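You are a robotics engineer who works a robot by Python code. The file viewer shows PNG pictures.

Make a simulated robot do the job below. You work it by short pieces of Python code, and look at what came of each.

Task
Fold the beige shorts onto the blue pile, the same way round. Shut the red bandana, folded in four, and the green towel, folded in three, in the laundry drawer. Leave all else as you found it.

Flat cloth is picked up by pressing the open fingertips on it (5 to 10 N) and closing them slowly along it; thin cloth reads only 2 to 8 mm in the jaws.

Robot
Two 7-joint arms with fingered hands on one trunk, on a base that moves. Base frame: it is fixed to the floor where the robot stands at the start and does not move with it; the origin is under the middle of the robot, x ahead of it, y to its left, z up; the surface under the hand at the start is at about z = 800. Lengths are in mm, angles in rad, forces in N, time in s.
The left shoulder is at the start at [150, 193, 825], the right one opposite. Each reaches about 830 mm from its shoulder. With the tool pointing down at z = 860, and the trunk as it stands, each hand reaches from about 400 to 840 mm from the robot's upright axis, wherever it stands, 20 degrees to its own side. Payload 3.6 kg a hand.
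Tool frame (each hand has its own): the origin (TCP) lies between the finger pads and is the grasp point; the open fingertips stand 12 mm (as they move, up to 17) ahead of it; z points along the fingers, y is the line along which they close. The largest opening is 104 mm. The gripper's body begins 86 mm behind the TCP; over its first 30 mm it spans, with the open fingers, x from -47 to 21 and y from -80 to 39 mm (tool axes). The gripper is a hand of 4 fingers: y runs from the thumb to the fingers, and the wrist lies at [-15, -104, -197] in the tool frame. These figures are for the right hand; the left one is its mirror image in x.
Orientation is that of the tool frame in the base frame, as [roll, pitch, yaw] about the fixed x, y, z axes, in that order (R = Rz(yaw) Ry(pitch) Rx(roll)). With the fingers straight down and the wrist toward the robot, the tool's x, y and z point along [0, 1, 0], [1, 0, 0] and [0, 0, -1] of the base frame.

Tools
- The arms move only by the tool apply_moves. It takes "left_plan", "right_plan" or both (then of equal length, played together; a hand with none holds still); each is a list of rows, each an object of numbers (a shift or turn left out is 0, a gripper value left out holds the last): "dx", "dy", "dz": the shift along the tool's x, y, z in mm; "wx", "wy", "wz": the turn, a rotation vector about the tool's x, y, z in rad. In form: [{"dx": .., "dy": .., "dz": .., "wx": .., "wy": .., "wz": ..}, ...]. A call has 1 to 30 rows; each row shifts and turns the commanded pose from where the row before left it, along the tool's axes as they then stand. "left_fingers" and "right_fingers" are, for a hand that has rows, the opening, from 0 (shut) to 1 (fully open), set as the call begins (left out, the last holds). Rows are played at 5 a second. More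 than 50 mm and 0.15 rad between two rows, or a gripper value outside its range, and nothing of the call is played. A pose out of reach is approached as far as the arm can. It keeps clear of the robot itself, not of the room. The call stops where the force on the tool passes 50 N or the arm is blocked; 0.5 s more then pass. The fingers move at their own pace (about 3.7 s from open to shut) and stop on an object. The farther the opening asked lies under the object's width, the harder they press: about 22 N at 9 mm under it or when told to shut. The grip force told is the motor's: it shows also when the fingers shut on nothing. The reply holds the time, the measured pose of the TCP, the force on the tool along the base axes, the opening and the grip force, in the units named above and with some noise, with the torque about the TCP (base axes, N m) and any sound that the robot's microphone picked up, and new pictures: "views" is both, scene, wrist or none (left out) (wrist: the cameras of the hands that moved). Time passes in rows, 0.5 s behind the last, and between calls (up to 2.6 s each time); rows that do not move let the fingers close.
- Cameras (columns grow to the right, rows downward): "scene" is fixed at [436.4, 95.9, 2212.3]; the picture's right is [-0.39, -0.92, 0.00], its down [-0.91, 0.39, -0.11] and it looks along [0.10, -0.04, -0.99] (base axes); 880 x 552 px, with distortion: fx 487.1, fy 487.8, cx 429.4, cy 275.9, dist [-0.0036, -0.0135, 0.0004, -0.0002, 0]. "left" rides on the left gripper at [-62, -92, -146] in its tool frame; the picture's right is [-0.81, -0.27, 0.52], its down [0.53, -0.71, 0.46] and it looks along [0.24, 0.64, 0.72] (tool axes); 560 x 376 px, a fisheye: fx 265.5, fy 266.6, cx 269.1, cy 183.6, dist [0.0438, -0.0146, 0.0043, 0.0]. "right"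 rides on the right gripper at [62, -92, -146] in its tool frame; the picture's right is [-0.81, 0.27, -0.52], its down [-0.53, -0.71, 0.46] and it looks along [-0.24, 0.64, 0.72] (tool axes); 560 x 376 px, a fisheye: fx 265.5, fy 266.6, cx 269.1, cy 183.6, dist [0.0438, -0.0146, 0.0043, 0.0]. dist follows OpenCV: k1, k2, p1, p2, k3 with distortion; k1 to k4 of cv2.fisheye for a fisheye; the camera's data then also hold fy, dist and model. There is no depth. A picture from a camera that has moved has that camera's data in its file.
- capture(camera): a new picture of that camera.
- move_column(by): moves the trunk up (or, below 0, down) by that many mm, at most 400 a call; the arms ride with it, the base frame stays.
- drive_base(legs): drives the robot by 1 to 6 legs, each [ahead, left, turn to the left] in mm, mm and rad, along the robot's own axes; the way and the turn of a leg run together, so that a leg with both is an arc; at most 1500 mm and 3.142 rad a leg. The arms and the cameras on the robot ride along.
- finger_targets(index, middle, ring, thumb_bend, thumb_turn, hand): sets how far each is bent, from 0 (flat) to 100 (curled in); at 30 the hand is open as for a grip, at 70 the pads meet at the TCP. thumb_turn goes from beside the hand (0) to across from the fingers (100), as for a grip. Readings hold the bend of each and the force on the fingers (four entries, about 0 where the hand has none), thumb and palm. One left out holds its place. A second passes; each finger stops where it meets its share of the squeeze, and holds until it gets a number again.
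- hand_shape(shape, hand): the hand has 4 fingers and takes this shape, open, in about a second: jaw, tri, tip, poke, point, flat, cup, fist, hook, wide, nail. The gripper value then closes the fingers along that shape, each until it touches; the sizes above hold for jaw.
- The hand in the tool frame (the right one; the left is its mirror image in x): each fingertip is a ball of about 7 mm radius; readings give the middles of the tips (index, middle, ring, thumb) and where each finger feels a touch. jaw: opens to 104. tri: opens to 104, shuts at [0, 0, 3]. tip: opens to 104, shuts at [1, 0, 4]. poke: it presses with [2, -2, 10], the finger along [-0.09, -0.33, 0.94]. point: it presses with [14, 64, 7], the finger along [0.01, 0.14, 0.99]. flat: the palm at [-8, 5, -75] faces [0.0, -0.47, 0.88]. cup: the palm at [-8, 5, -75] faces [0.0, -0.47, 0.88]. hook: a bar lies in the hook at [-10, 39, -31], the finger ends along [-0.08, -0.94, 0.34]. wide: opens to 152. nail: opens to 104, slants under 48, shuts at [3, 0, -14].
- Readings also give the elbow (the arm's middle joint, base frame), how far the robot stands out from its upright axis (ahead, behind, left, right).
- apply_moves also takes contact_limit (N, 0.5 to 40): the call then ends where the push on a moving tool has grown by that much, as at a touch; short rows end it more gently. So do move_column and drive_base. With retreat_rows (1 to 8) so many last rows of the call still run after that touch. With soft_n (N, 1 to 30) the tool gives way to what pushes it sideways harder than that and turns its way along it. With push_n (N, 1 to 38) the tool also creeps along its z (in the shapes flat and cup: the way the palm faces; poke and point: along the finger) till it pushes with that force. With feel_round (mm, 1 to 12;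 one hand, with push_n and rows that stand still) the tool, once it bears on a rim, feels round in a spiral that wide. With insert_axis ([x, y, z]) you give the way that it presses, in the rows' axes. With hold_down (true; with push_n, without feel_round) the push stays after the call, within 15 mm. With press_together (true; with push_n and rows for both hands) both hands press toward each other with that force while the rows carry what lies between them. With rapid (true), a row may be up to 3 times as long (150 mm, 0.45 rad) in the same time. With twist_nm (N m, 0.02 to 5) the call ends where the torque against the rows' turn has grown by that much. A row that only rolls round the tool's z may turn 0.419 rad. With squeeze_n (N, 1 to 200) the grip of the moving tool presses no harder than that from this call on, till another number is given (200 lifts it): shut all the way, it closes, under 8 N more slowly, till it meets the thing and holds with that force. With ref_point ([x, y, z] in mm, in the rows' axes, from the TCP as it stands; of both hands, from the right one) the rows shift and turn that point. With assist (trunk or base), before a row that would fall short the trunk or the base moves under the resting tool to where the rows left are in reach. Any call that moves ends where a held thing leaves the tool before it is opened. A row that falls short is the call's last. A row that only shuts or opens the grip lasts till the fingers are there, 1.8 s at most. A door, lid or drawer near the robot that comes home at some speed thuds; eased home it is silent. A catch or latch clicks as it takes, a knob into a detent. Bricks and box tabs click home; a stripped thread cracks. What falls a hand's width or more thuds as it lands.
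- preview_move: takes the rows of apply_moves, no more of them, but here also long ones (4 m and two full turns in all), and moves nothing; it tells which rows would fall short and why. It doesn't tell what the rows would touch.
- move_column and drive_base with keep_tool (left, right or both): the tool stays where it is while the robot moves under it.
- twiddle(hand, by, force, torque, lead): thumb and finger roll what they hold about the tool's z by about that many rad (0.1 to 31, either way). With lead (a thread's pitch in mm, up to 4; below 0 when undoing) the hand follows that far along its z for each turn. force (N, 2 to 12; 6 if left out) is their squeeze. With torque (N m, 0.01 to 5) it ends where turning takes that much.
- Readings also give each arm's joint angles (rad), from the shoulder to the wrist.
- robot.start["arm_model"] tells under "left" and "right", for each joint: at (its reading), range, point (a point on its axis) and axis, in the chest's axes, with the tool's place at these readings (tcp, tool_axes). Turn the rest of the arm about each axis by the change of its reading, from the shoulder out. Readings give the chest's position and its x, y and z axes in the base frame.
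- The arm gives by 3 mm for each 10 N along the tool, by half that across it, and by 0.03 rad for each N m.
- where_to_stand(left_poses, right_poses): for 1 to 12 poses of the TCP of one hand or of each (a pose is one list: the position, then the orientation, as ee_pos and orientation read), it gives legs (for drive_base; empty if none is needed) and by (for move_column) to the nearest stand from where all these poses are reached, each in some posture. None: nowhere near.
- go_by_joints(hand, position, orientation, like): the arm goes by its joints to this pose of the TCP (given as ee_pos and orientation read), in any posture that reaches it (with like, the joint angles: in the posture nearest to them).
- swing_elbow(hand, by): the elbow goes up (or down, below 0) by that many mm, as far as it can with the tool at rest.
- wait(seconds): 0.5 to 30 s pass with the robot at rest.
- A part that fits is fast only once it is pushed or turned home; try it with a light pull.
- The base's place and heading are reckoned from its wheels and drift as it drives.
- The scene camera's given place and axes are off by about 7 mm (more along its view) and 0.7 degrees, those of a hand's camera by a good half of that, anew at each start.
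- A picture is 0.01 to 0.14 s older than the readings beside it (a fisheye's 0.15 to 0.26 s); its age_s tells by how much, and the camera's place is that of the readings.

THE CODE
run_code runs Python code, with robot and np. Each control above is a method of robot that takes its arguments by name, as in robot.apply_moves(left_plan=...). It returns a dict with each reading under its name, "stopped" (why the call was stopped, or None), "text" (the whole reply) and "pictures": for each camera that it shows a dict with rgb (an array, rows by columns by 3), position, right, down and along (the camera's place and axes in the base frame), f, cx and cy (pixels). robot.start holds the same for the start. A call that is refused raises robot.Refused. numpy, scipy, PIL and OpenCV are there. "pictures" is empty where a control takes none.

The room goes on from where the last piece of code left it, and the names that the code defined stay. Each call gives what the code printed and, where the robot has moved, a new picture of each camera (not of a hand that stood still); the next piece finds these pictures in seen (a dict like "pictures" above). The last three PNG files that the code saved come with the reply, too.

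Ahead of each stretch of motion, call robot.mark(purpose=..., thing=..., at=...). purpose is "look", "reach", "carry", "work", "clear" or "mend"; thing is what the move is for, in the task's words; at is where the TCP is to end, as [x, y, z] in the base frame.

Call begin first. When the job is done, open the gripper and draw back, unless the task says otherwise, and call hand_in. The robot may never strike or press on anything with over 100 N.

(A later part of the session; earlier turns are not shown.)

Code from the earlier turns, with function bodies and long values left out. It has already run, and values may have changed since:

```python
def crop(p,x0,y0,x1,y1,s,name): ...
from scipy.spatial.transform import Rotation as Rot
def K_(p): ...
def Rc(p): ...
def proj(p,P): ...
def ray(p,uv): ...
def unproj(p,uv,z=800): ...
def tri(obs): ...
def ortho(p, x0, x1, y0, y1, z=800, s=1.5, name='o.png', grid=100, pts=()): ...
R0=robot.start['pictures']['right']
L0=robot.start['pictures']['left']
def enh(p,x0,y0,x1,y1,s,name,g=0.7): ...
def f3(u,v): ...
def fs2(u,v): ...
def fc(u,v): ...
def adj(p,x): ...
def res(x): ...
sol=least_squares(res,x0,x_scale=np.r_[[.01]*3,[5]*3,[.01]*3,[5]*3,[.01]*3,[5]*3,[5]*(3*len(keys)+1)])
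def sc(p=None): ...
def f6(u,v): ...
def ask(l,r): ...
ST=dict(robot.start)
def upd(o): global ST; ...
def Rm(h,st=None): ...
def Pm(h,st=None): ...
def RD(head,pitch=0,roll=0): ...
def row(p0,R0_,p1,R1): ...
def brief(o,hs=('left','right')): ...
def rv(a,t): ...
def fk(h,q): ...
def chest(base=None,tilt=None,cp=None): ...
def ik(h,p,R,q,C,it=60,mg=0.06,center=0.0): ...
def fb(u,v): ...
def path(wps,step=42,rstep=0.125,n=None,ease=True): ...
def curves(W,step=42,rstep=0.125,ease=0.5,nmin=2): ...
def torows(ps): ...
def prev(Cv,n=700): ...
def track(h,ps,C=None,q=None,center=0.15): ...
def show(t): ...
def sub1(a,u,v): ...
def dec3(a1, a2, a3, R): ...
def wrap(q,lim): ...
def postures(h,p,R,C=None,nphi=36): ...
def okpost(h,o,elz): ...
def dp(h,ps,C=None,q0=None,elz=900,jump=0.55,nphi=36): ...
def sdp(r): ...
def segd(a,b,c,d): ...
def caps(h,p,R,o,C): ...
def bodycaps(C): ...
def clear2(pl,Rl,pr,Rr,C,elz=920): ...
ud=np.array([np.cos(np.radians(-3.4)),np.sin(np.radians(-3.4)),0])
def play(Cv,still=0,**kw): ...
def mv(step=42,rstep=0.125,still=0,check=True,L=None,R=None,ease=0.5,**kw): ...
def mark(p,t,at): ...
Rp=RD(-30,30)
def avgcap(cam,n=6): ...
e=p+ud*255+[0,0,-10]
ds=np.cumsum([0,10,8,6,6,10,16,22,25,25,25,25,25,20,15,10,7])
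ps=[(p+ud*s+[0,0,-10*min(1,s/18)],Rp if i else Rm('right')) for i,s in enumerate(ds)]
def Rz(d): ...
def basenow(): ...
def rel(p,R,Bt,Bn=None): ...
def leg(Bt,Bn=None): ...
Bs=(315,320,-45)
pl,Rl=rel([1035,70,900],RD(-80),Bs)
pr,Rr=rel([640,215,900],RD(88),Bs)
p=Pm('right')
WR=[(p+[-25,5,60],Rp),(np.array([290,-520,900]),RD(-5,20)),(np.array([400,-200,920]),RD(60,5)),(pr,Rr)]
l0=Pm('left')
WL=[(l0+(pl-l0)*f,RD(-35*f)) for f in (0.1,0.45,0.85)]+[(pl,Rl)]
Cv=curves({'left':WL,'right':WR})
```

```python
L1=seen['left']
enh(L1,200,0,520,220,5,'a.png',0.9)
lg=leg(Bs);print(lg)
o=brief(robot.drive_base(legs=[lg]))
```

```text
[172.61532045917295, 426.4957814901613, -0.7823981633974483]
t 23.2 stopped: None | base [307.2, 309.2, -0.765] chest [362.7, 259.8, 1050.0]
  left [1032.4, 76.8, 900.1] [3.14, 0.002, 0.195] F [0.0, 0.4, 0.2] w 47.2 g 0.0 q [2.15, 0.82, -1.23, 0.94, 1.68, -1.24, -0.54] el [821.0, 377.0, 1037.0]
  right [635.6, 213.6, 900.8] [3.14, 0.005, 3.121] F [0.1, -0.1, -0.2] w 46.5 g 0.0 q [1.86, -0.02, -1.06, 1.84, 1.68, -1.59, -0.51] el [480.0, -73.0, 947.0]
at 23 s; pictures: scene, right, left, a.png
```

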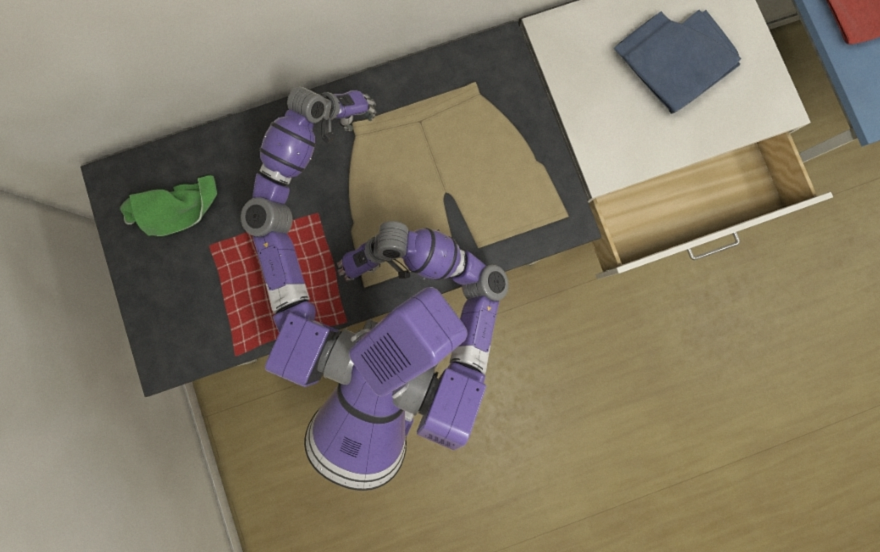

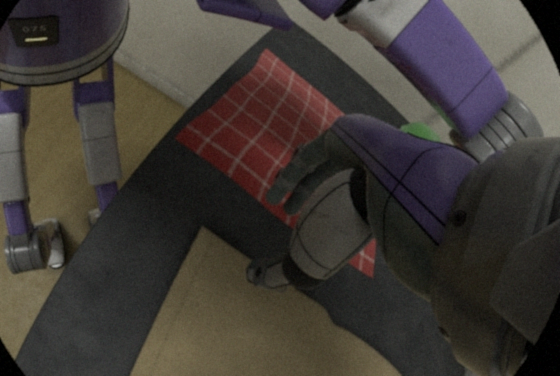

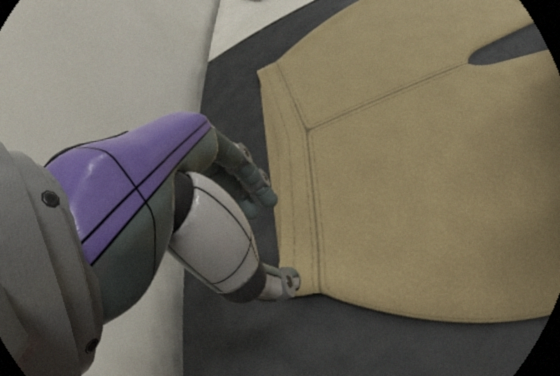

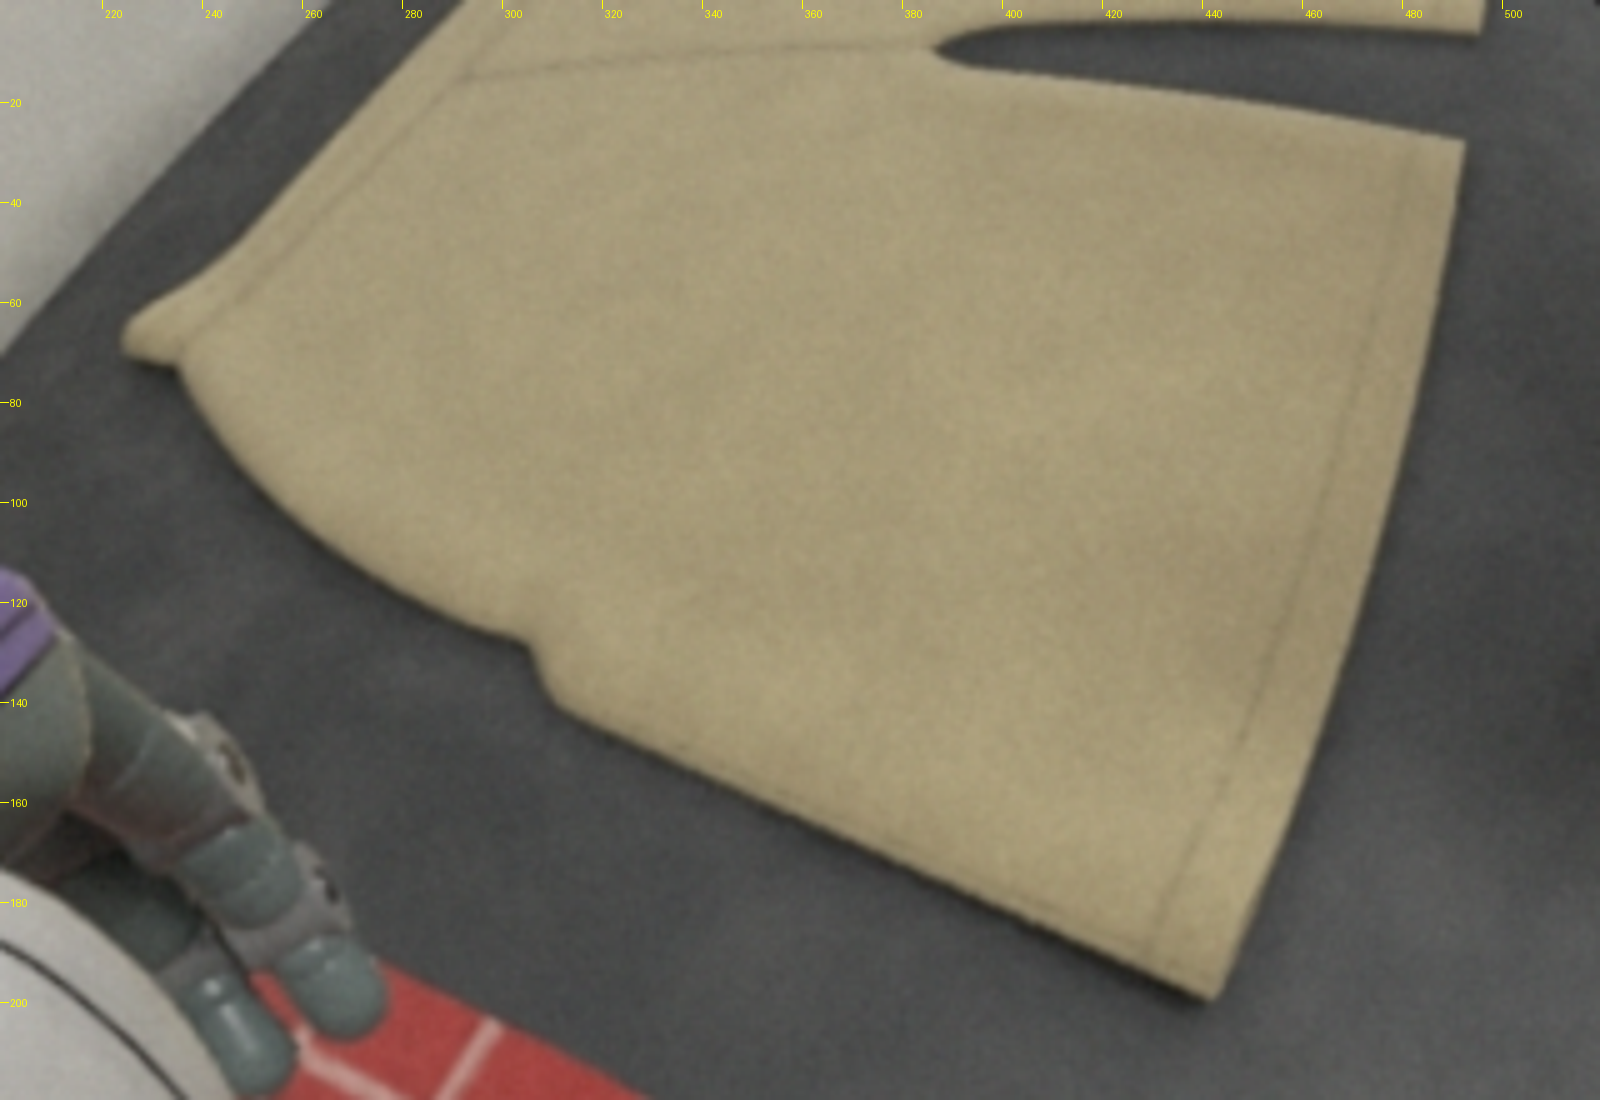

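```python
def hc(p,h):
    # small mount correction found at the start, carried in the camera's frame
    p0=R0 if h=='right' else L0;xx=x_cal[6:12] if h=='right' else x_cal[12:18]
    M=Rc(p).T@Rc(p0);return adj(p,np.r_[M@xx[:3],M@xx[3:]])
x_cal=sol.x.copy()
def tips(h): return Pm(h)+np.array(ST[h+'_fingertips'])@Rm(h).T
def hcap(h,n=4): return hc(avgcap(h,n),h)
L2=hcap('left');R2=hcap('right')
ortho(L2,700,1150,-350,250,805,2,'a.png',50,tips('left'))
ortho(R2,480,930,0,660,803,2,'b.png',50,tips('right'))
for h,p in(('left',L2),('right',R2)):print(proj(p,tips(h)).round(1))
enh(L2,200,150,400,340,5,'c.png',0.8)
```

```text
[[268.3 199.8]
 [250.  211.9]
 [230.8 217.9]
 [286.5 276.9]]
[[270.1 196.9]
 [287.5 208.4]
 [306.2 216.3]
 [251.5 273.1]]
at 23 s; pictures: a.png, b.png, c.png
```

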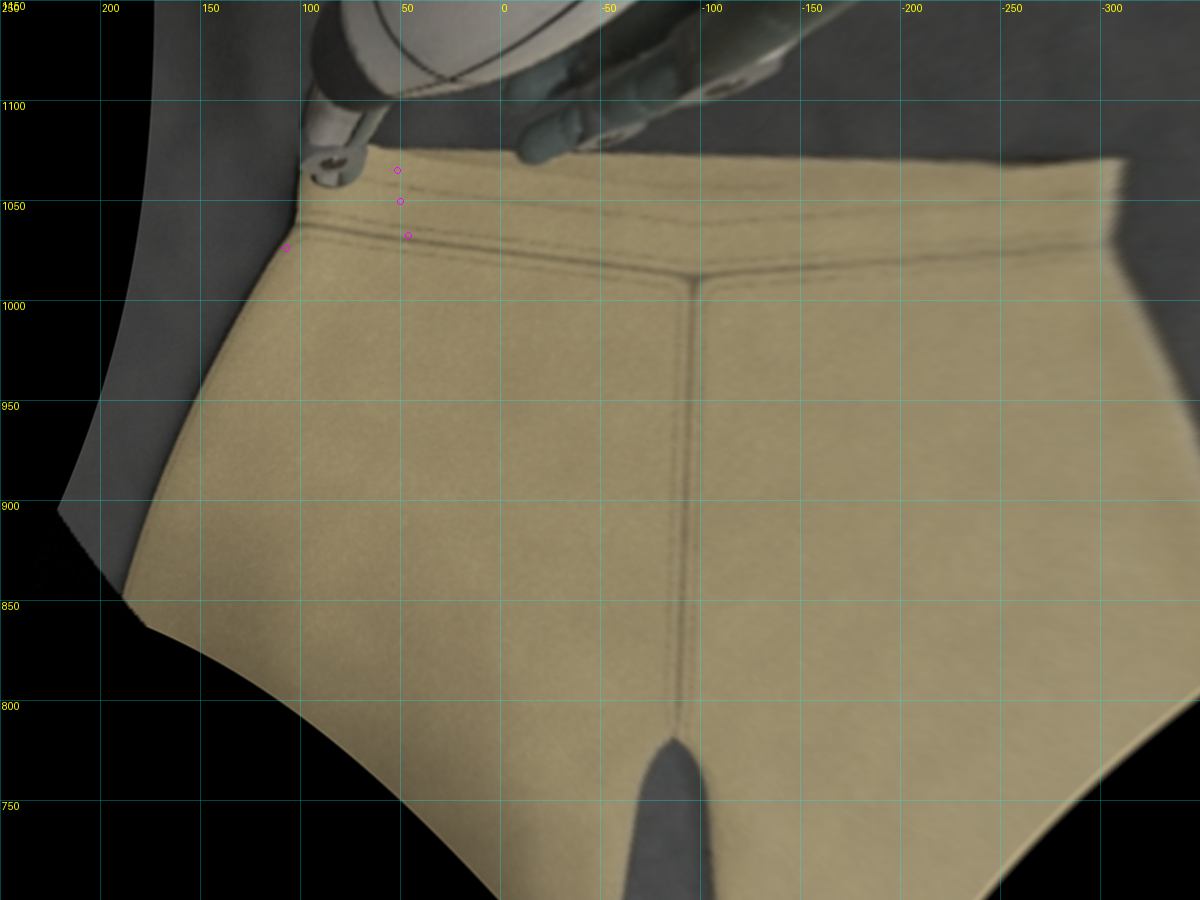

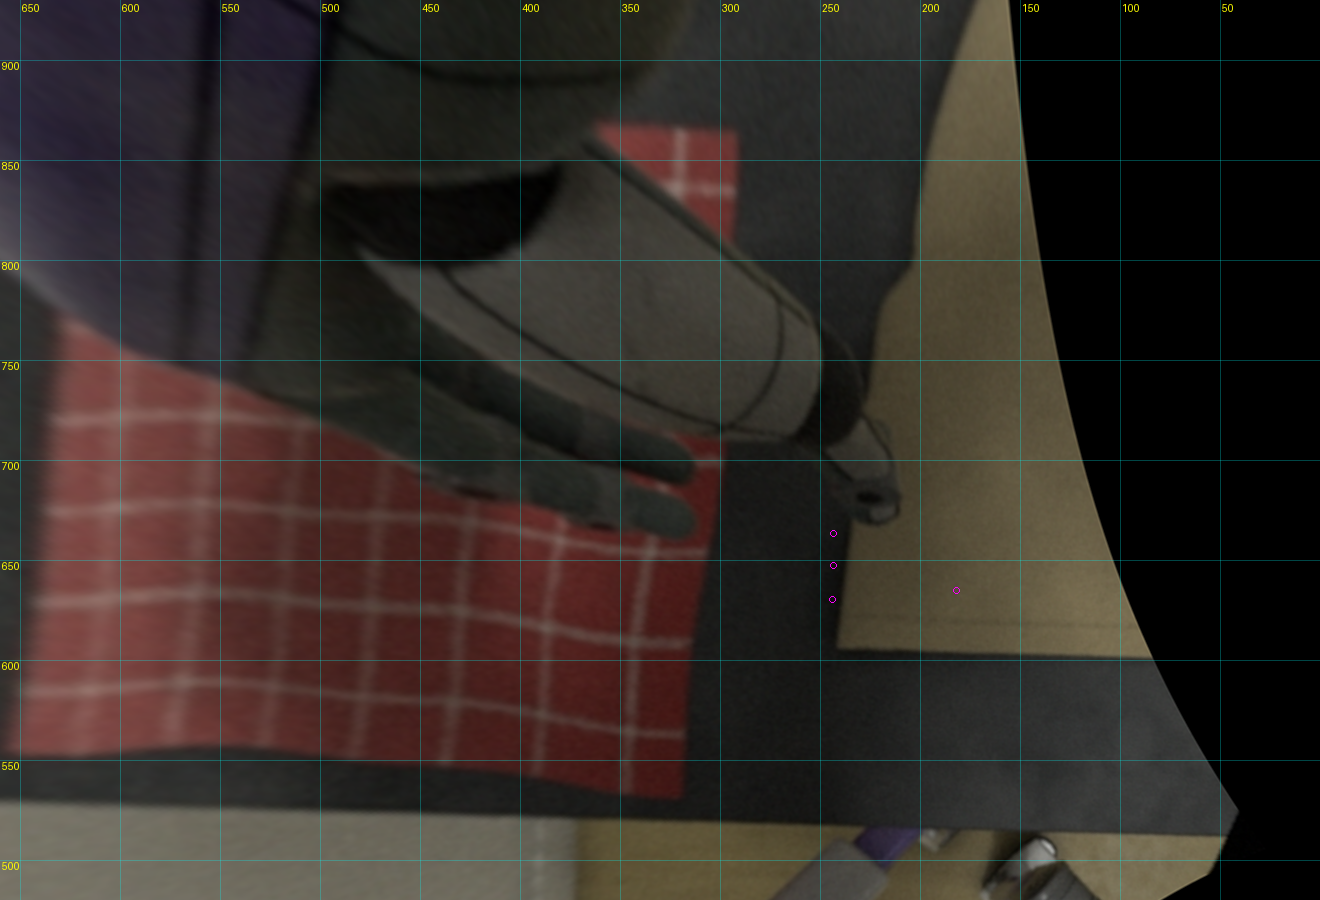

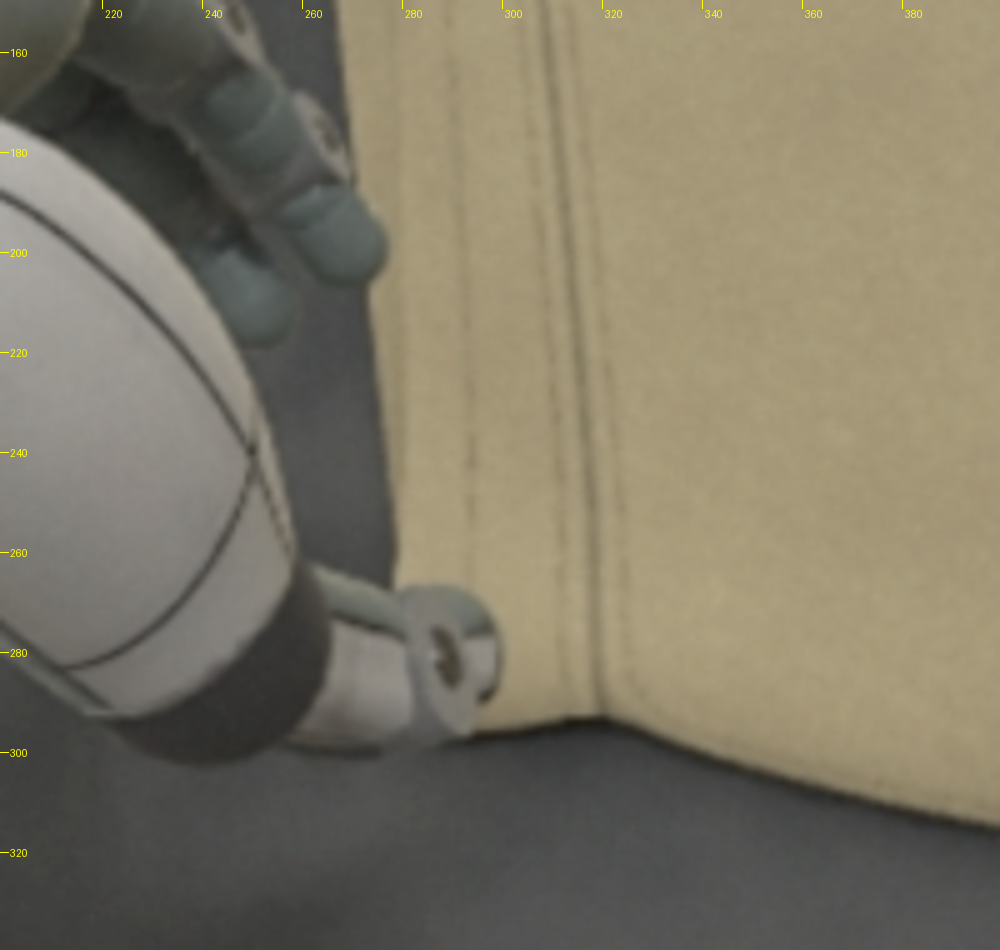

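```python
gl=np.array([1046,85,822.]);gr=np.array([628,222,820.]);Rl=RD(-84);Rr=RD(85)
mark('reach','beige shorts',gr)
o=mv(L=[(gl+[0,0,30],Rl),(gl,Rl)],R=[(gr+[0,0,30],Rr),(gr,Rr)],step=25)
def ff():
    for h in('left','right'):print('  ',h,'ff',ST[h+'_finger forces'],'tips',tips(h).round().tolist())
ff()
Z=[dict(dx=0.)]
if ST['right_elbow'][2]>870:
    o=brief(robot.apply_moves(left_plan=Z*6,right_plan=Z*6,push_n=7));ff()
```

```text
5 rows: every row is in reach
t 24.6 stopped: None | base [307.4, 309.3, -0.765] chest [363.3, 259.9, 1049.9]
  left [1046.5, 84.8, 821.5] [3.14, 0.003, 0.108] F [0.1, -0.1, 0.1] w 47.2 g 0.0 q [2.0, 0.76, -1.17, 0.78, 1.73, -1.18, -0.8] el [819.0, 363.0, 1003.0]
  right [628.7, 222.1, 820.0] [-3.142, 0.002, 3.054] F [0.2, -0.2, -0.1] w 46.5 g 0.0 q [1.7, 0.04, -1.19, 1.92, 1.5, -1.48, -0.51] el [453.0, -75.0, 898.0]
  # left joints allow a turn about the tool's z of: [0.175, -2.269]
  # right joints allow a turn about the tool's z of: [2.094, -1.745]
   left ff [0.1, 0.0, 0.1, 0.1, 0.0, 0.0] tips [[1044.0, 54.0, 817.0], [1061.0, 57.0, 818.0], [1076.0, 57.0, 822.0], [1042.0, 115.0, 819.0]]
   right ff [0.0, 0.1, 0.1, 0.0, 0.0, 0.0] tips [[625.0, 253.0, 817.0], [642.0, 251.0, 816.0], [658.0, 250.0, 820.0], [626.0, 190.0, 816.0]]
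t 26.2 stopped: None | base [307.4, 309.3, -0.765] chest [362.5, 260.2, 1050.0]
  left [1046.5, 84.6, 813.2] [3.131, 0.002, 0.11] F [0.1, 0.8, 6.2] w 47.2 g 0.1 q [1.98, 0.76, -1.16, 0.77, 1.74, -1.16, -0.81] el [818.0, 363.0, 998.0]
  right [628.4, 222.5, 812.7] [-3.136, 0.004, 3.054] F [0.2, -0.7, 7.6] w 47.2 g 0.1 q [1.69, 0.05, -1.2, 1.92, 1.49, -1.47, -0.51] el [451.0, -74.0, 895.0]
  # left joints allow a turn about the tool's z of: [0.175, -2.269]
  # right joints allow a turn about the tool's z of: [2.269, -1.745]
   left ff [0.1, 0.0, 0.0, 0.1, 0.0, 0.0] tips [[1044.0, 54.0, 809.0], [1061.0, 56.0, 809.0], [1076.0, 56.0, 814.0], [1042.0, 115.0, 810.0]]
   right ff [0.0, 0.1, 0.0, 0.0, 0.1, 0.0] tips [[625.0, 253.0, 809.0], [642.0, 251.0, 809.0], [658.0, 250.0, 813.0], [625.0, 191.0, 809.0]]
at 26 s; pictures: scene, right, left
```

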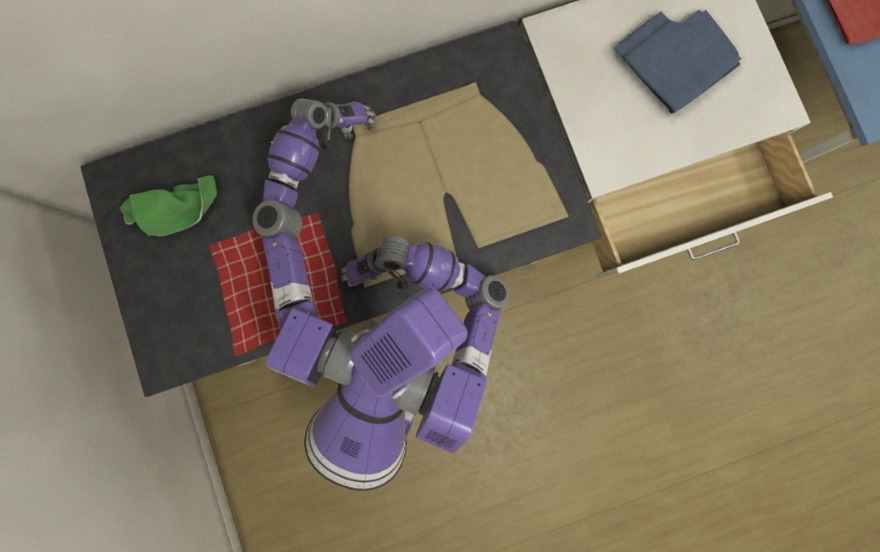

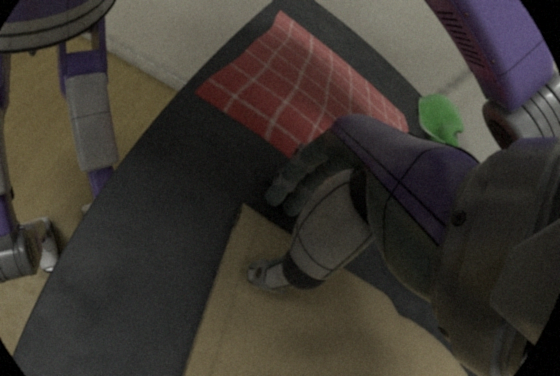

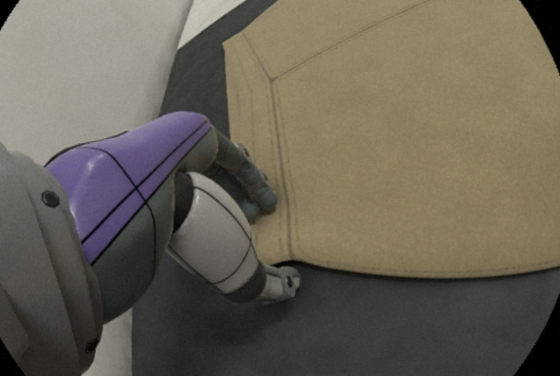

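```python
mark('work','beige shorts',Pm('right'))
o=brief(robot.apply_moves(left_plan=Z*11,right_plan=Z*11,push_n=7,left_fingers=0,right_fingers=0));ff()
def handpics(g=0.7):
    a=hcap('left',4);b=hcap('right',4)
    enh(a,170,130,400,340,4,'a.png',g);enh(b,150,130,380,340,4,'b.png',g);return a,b
_=handpics()
```

```text
t 31.0 stopped: None | base [307.4, 309.3, -0.765] chest [362.6, 260.1, 1050.0]
  left [1046.2, 84.9, 813.8] [3.136, 0.002, 0.11] F [0.1, 0.3, 6.2] w 0.0 g 21.8 q [1.98, 0.76, -1.16, 0.78, 1.73, -1.17, -0.81] el [818.0, 363.0, 998.0]
  right [628.5, 222.6, 813.6] [-3.142, 0.005, 3.054] F [0.7, -1.2, 7.0] w 0.0 g 22.4 q [1.69, 0.05, -1.2, 1.92, 1.49, -1.47, -0.52] el [451.0, -74.0, 894.0]
  # left joints allow a turn about the tool's z of: [0.175, -2.269]
  # right joints allow a turn about the tool's z of: [2.269, -1.745]
   left ff [0.0, 0.1, 0.0, 0.0, 0.0, 0.0] tips [[1038.0, 75.0, 810.0], [1057.0, 80.0, 810.0], [1073.0, 86.0, 813.0], [1043.0, 91.0, 810.0]]
   right ff [0.0, 0.1, 0.0, 0.0, 0.0, 0.0] tips [[623.0, 222.0, 811.0], [641.0, 221.0, 811.0], [655.0, 221.0, 814.0], [628.0, 208.0, 809.0]]
at 31 s; pictures: scene, right, left, a.png, b.png
```

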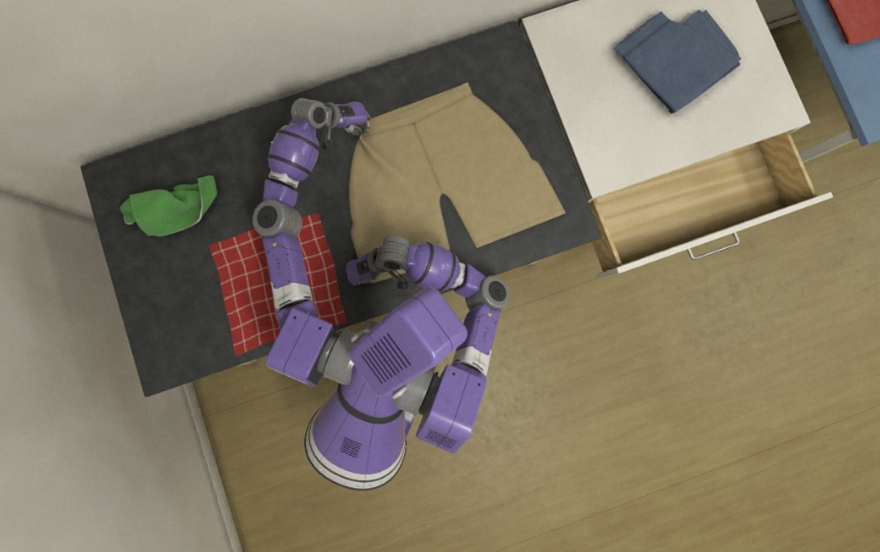

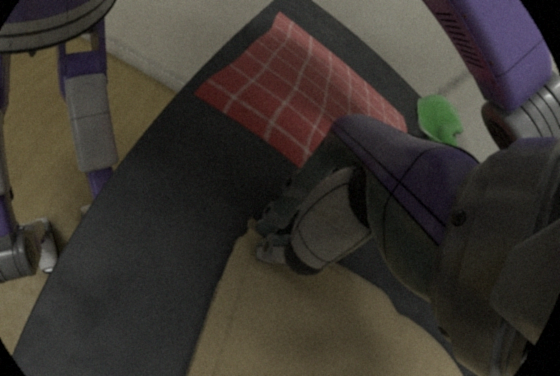

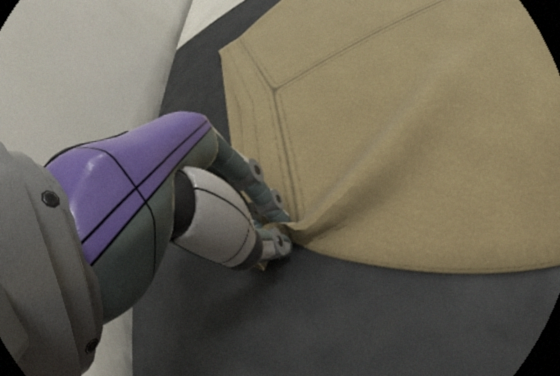

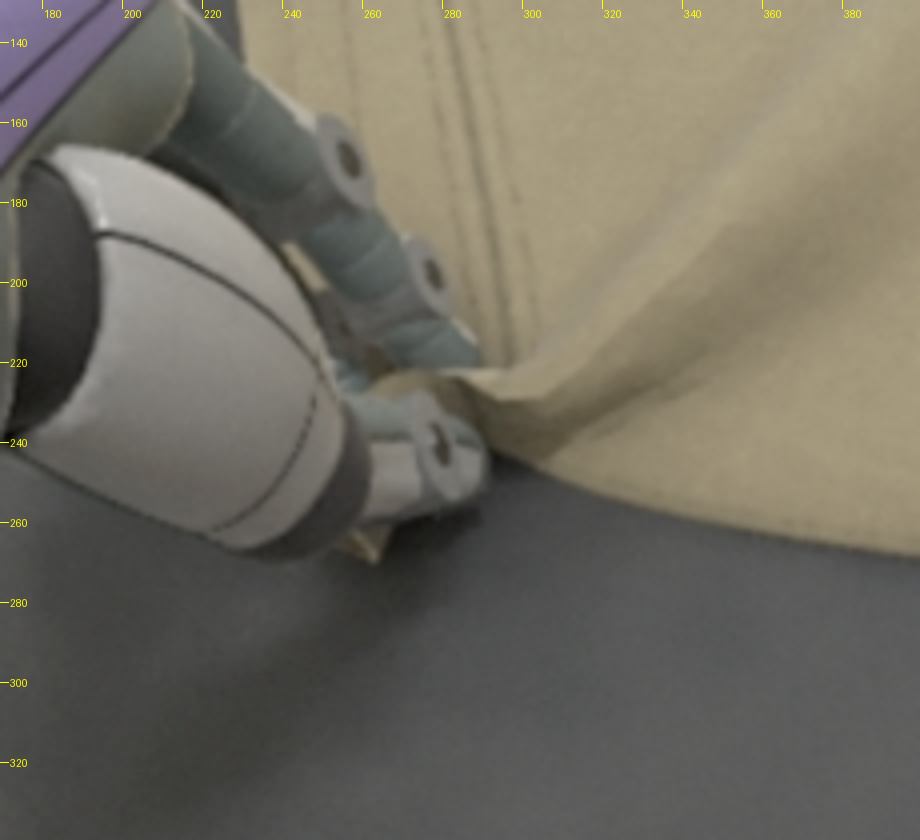

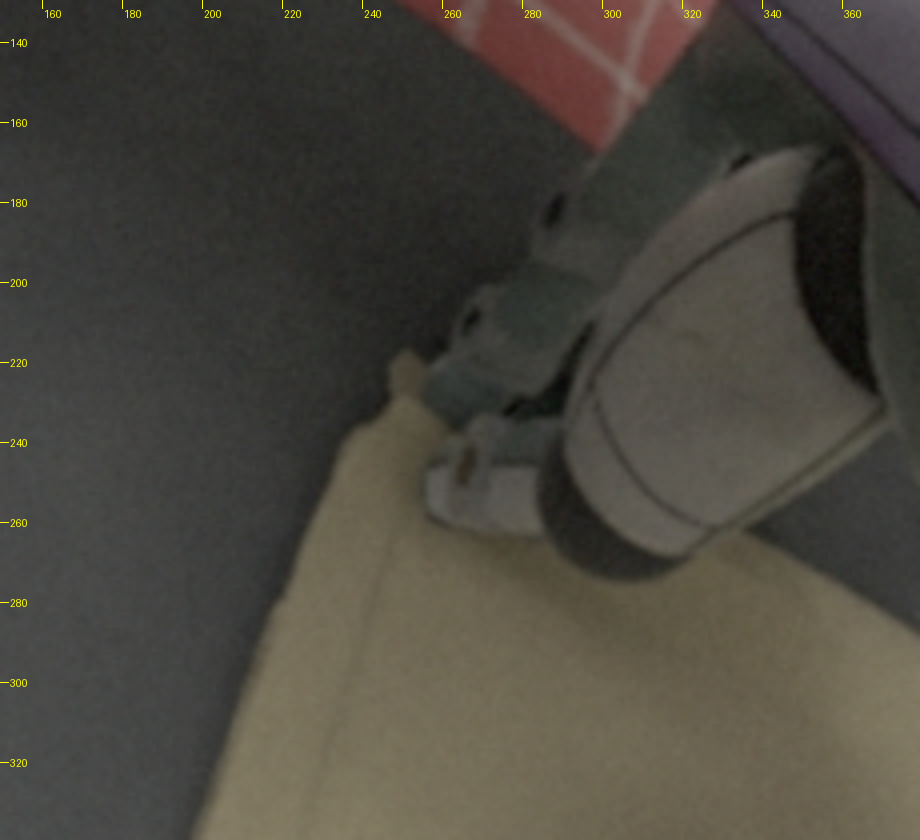

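```python
S3=sc(seen['scene'])
gl=Pm('left');gr=Pm('right')
mark('work','beige shorts',gr+[0,-25,70])
o=mv(L=[(gl+[0,-2,12],Rl),(gl+[-1,-14,45],Rl)],R=[(gr+[0,-2,18],Rr),(gr+[-1,-24,70],Rr)],step=16)
_=handpics()
ortho(sc(seen['scene']),480,1200,-520,400,803,1.3,'c.png',50)
```

```text
6 rows: every row is in reach
t 32.6 stopped: None | base [307.4, 309.3, -0.765] chest [363.3, 259.9, 1049.9]
  left [1045.0, 70.6, 853.7] [-3.14, -0.002, 0.101] F [-1.0, 0.4, -0.3] w 0.0 g 22.1 q [2.07, 0.72, -1.15, 0.73, 1.7, -1.24, -0.78] el [818.0, 347.0, 1018.0]
  right [627.4, 197.9, 881.2] [3.14, -0.004, 3.056] F [0.9, -0.3, -0.8] w 0.0 g 21.9 q [1.8, 0.05, -1.06, 1.91, 1.64, -1.57, -0.47] el [461.0, -87.0, 931.0]
  # left joints allow a turn about the tool's z of: [0.175, -2.269]
  # right joints allow a turn about the tool's z of: [2.443, -1.745]
at 33 s; pictures: scene, right, left, a.png, b.png, c.png
```

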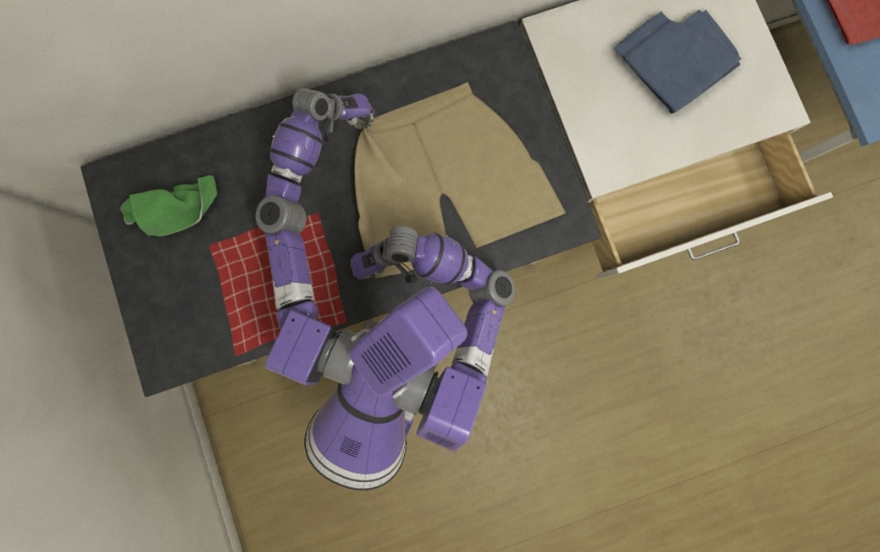

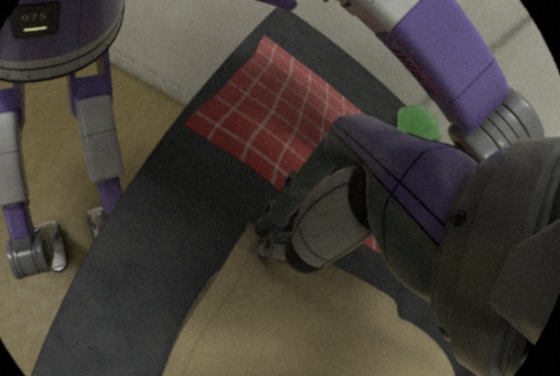

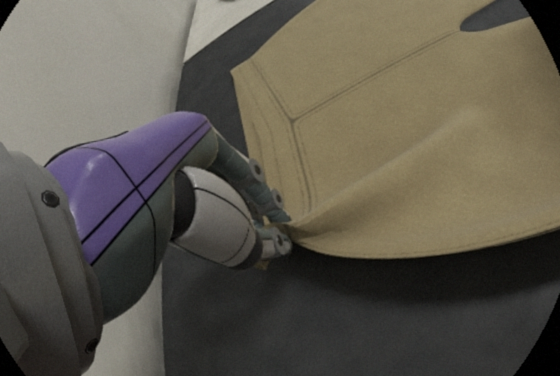

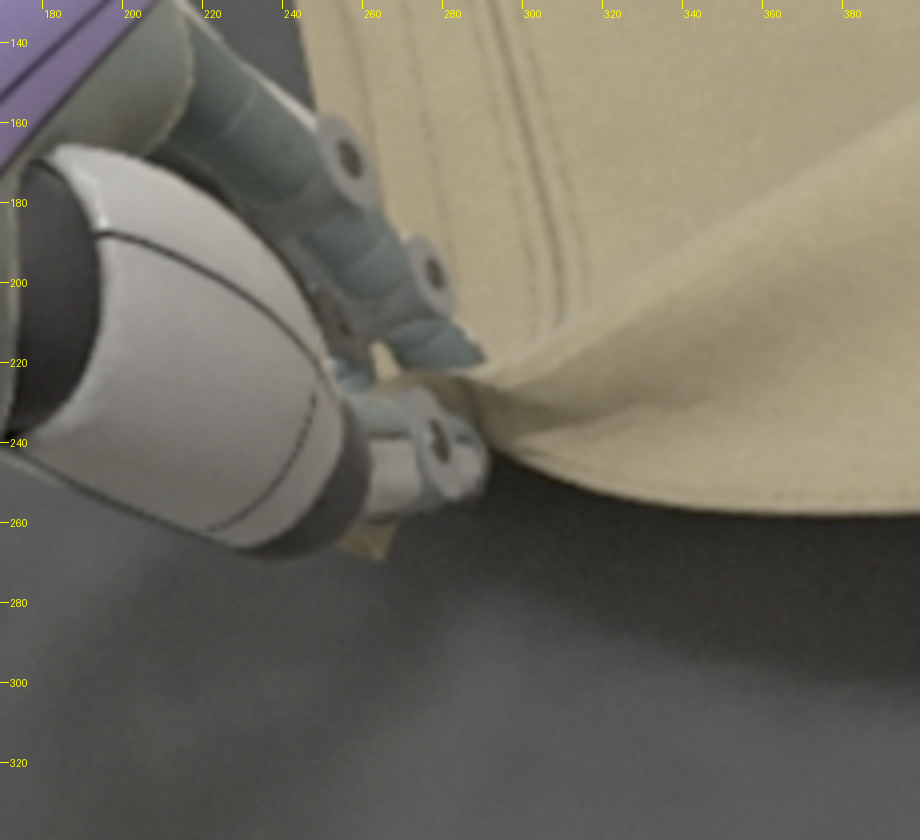

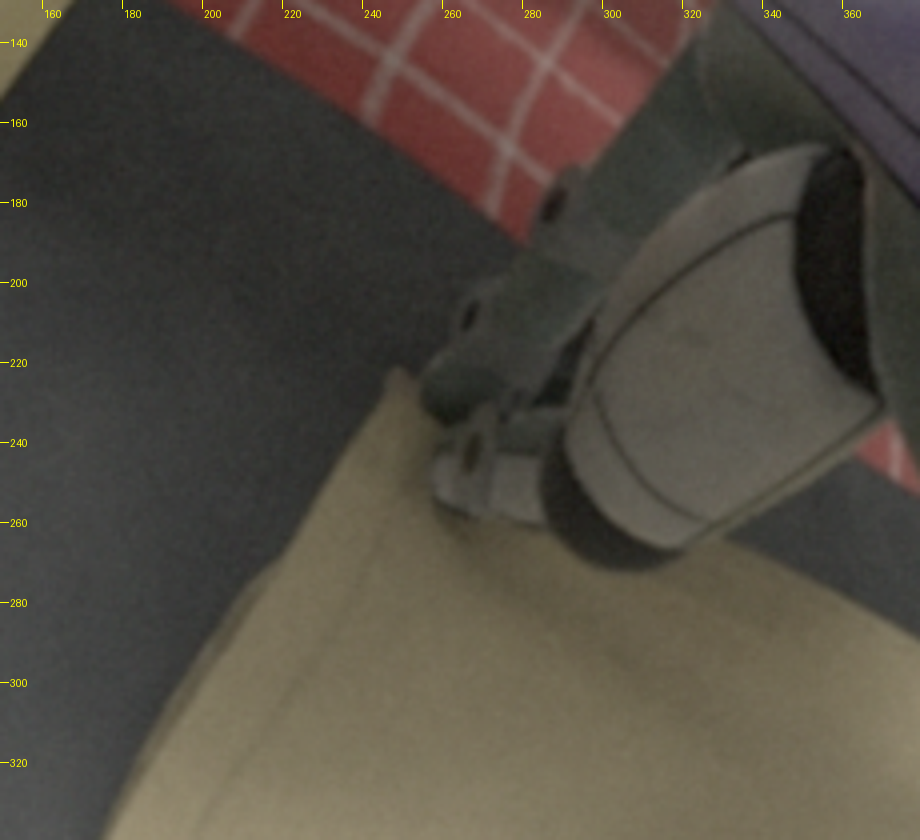

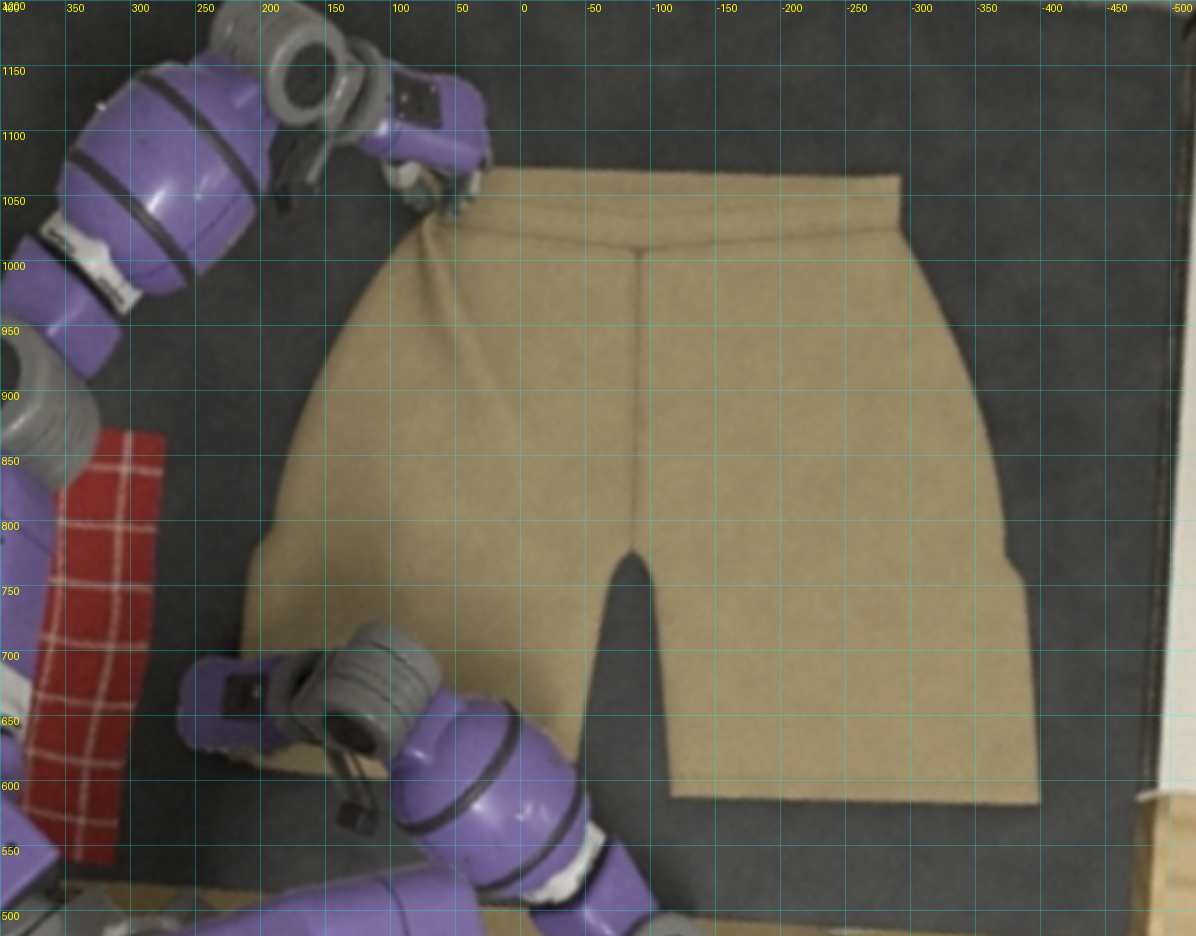

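```python
Bn=basenow();B1=(345,-30,-37)
# mid-drive pose of base
def along(lg,f,Bn):
    th=lg[2]*f;a=np.array(lg[:2])*f
    V=np.array([[np.sin(th),-(1-np.cos(th))],[1-np.cos(th),np.sin(th)]])/th if abs(th)>1e-6 else np.eye(2)
    d=Rz(Bn[2])[:2,:2]@V@a;return (Bn[0]+d[0],Bn[1]+d[1],Bn[2]+np.degrees(th))
lg=leg(B1)
for B1 in((325,10,-35),(335,0,-34),(310,20,-36)):
  lg=leg(B1);Bm=along(lg,.5,Bn)
  ml=np.array([1040,-75,915.]);mr=np.array([625,-55,1020.])
  for f in (0,.5,1):
    B=along(lg,f,Bn);a=rel(ml,RD(-84),Bm,B);b=rel(mr,RD(87),Bm,B)
    print(B1,f,a[0].round(),b[0].round(),'r',np.hypot(a[0][1]+75,a[0][2]-810).round(),np.hypot(b[0][1]+72,b[0][2]-810).round(),clear2(*a,*b,chest(B),880) if f==0 else '')
  print('end',clear2(np.array([1043,-240,828]),RD(-80),np.array([612,-365,828]),RD(92,20),chest(B1),880))
```

```text
(325, 10, -35) 0 [1017.   20.  915.] [ 605.   71. 1020.] r 141.0 254.0 [44, 137, 44, 98, 587, 430, 33, 8]
(325, 10, -35) 0.5 [1040.  -75.  915.] [ 625.  -55. 1020.] r 105.0 211.0 
(325, 10, -35) 1 [1070. -167.  915.] [ 655. -179. 1020.] r 140.0 236.0 
end [164, 164, 165, 275, 584, 478, 34, 9]
(335, 0, -34) 0 [1011.   19.  915.] [ 599.   74. 1020.] r 141.0 256.0 [38, 128, 38, 94, 582, 424, 33, 8]
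(335, 0, -34) 0.5 [1040.  -75.  915.] [ 625.  -55. 1020.] r 105.0 211.0 
(335, 0, -34) 1 [1077. -166.  915.] [ 662. -182. 1020.] r 139.0 237.0 
end [164, 164, 165, 275, 573, 461, 34, 9]
(310, 20, -36) 0 [1026.   20.  915.] [ 613.   68. 1020.] r 142.0 253.0 [51, 153, 51, 106, 594, 439, 33, 8]
(310, 20, -36) 0.5 [1040.  -75.  915.] [ 625.  -55. 1020.] r 105.0 211.0 
(310, 20, -36) 1 [1061. -169.  915.] [ 645. -177. 1020.] r 141.0 235.0 
end [164, 164, 165, 275, 598, 499, 34, 9]
at 33 s; pictures: none, as the robot has not moved
```

```python
B1=(312,70,-41)
lg=leg(B1);Bm=along(lg,.5,Bn)
ml=np.array([1042,-75,912.]);mr=np.array([626,-62,1020.])
a=rel(ml,RD(-79,5),Bm,Bn);b=rel(mr,RD(88,0),Bm,Bn)
print(a[0],b[0],rel(ml,RD(0),Bm,B1)[0],rel(mr,RD(0),Bm,B1)[0])
print('end',clear2(np.array([1043,-240,828]),RD(-76,10),np.array([612,-365,828]),RD(92,20),chest(B1),880))
gl=Pm('left');gr=Pm('right')
mark('work','beige shorts',[612,-365,828])
o=mv(L=[((gl+a[0])/2+[0,5,6],RD(-83,2)),a],R=[((gr+b[0])/2+[0,8,8],RD(85)),b],step=25)
o=brief(robot.drive_base(legs=[lg]))
ortho(sc(seen['scene'] if 0 else o['pictures']['scene']),480,1200,-520,400,803,1.3,'c.png',50)
```

```text
[1034.41676809   26.63119867  912.        ] [ 618.86490233   49.90450655 1020.        ] [1052.0917151  -176.41283566  912.        ] [ 635.8975196  -173.69407912 1020.        ]
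end [165, 165, 165, 275, 577, 548, 32, 7]
10 rows: every row is in reach
t 35.5 stopped: None | base [307.4, 309.3, -0.765] chest [363.5, 259.7, 1049.1]
  left [1034.8, 26.8, 911.7] [3.061, 0.002, 0.167] F [-0.4, 0.1, 0.1] w 0.0 g 22.3 q [2.15, 0.68, -1.14, 0.78, 1.65, -1.22, -0.61] el [817.0, 334.0, 1037.0]
  right [619.4, 49.9, 1019.9] [-3.138, -0.004, 3.081] F [0.8, 0.1, -0.8] w 0.0 g 22.2 q [2.16, 0.29, -0.91, 1.62, 2.09, -1.78, -0.73] el [418.0, -150.0, 1044.0]
  # left joints allow a turn about the tool's z of: [0.175, -2.094]
  # right joints allow a turn about the tool's z of: [3.665, -1.571]
t 38.0 stopped: None | base [314.4, 70.4, -0.723] chest [370.5, 21.3, 1049.2]
  left [1051.2, -182.7, 912.3] [3.061, 0.002, 0.211] F [-0.6, 0.1, -0.3] w 0.0 g 21.9 q [2.15, 0.68, -1.14, 0.78, 1.65, -1.22, -0.61] el [820.0, 115.0, 1038.0]
  right [634.8, -176.8, 1020.0] [-3.14, -0.003, 3.124] F [0.6, 0.0, -0.7] w 0.0 g 21.4 q [2.16, 0.28, -0.91, 1.62, 2.09, -1.78, -0.73] el [442.0, -385.0, 1043.0]
at 38 s; pictures: scene, right, left, c.png
```

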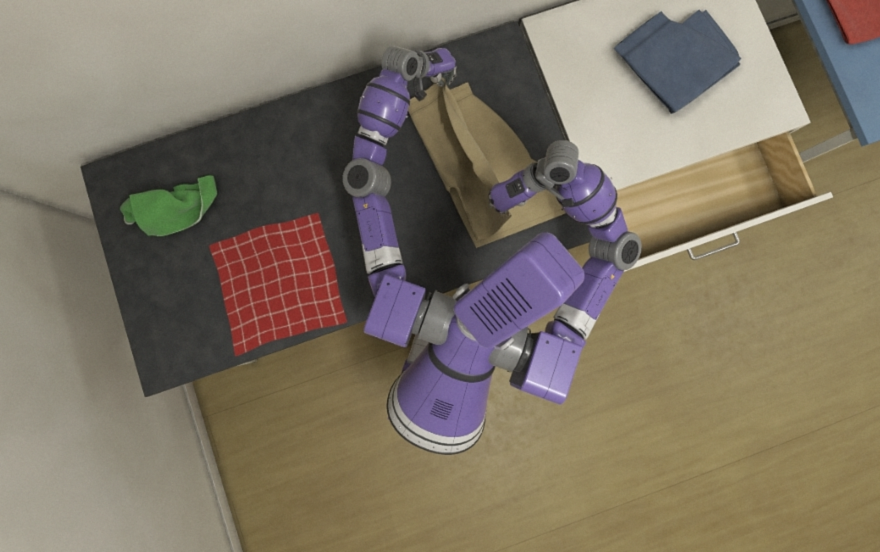

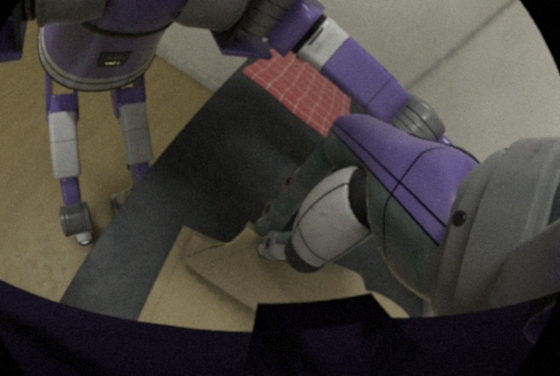

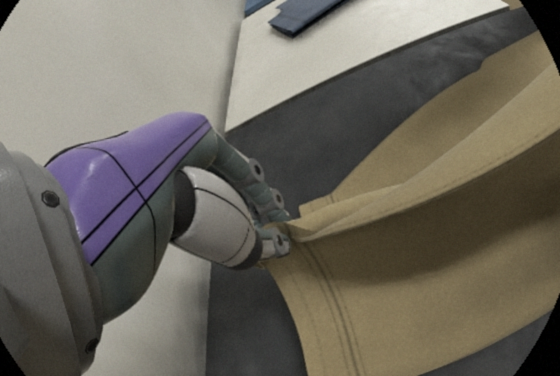

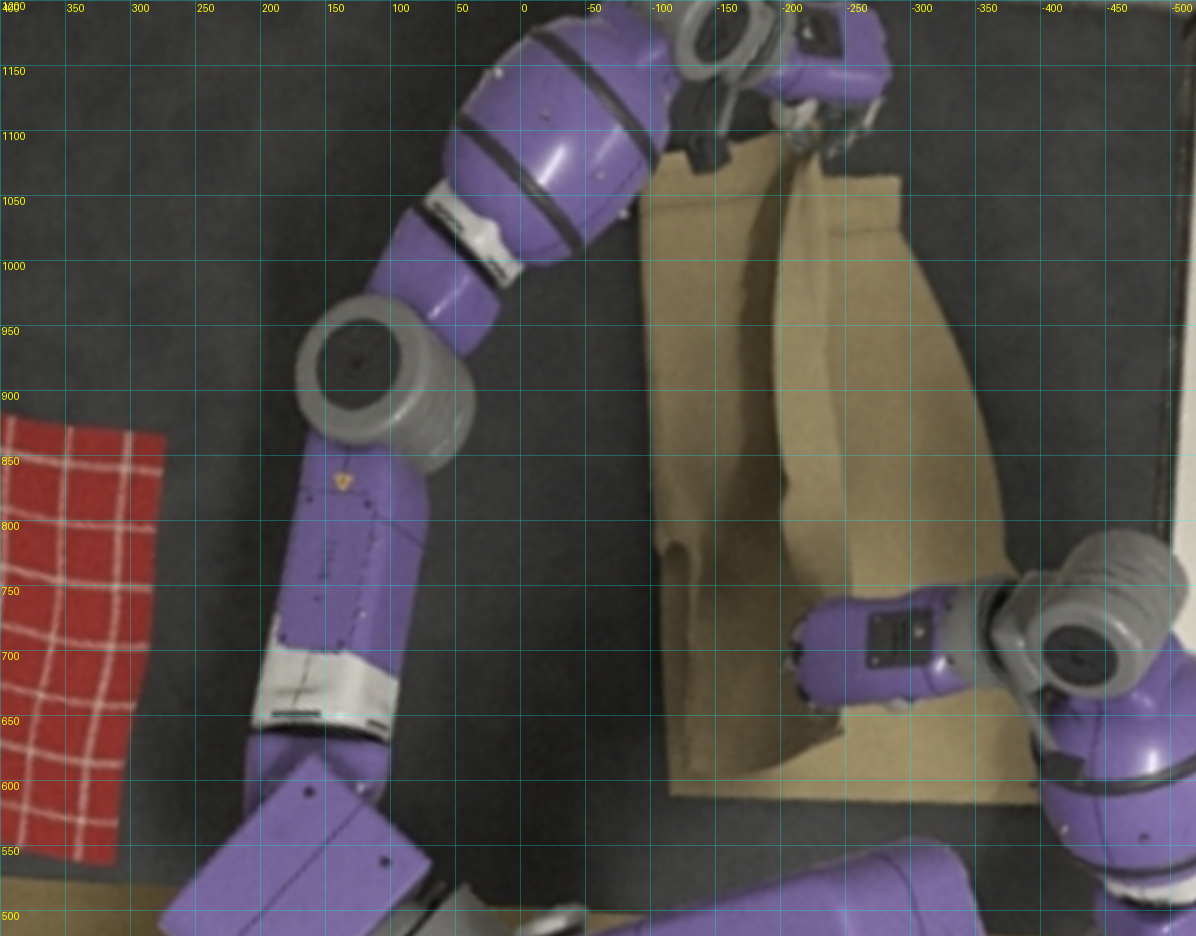

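```python
L3=hcap('left');R3=hcap('right')
ortho(L3,560,1220,-1130,0,803,1.3,'a.png',50,tips('left'))
ortho(R3,450,900,-350,400,803,1.5,'b.png',50,tips('right'))
enh(L3,200,0,560,376,3,'c.png',0.8)
```

```text
at 39 s; pictures: a.png, b.png, c.png
```

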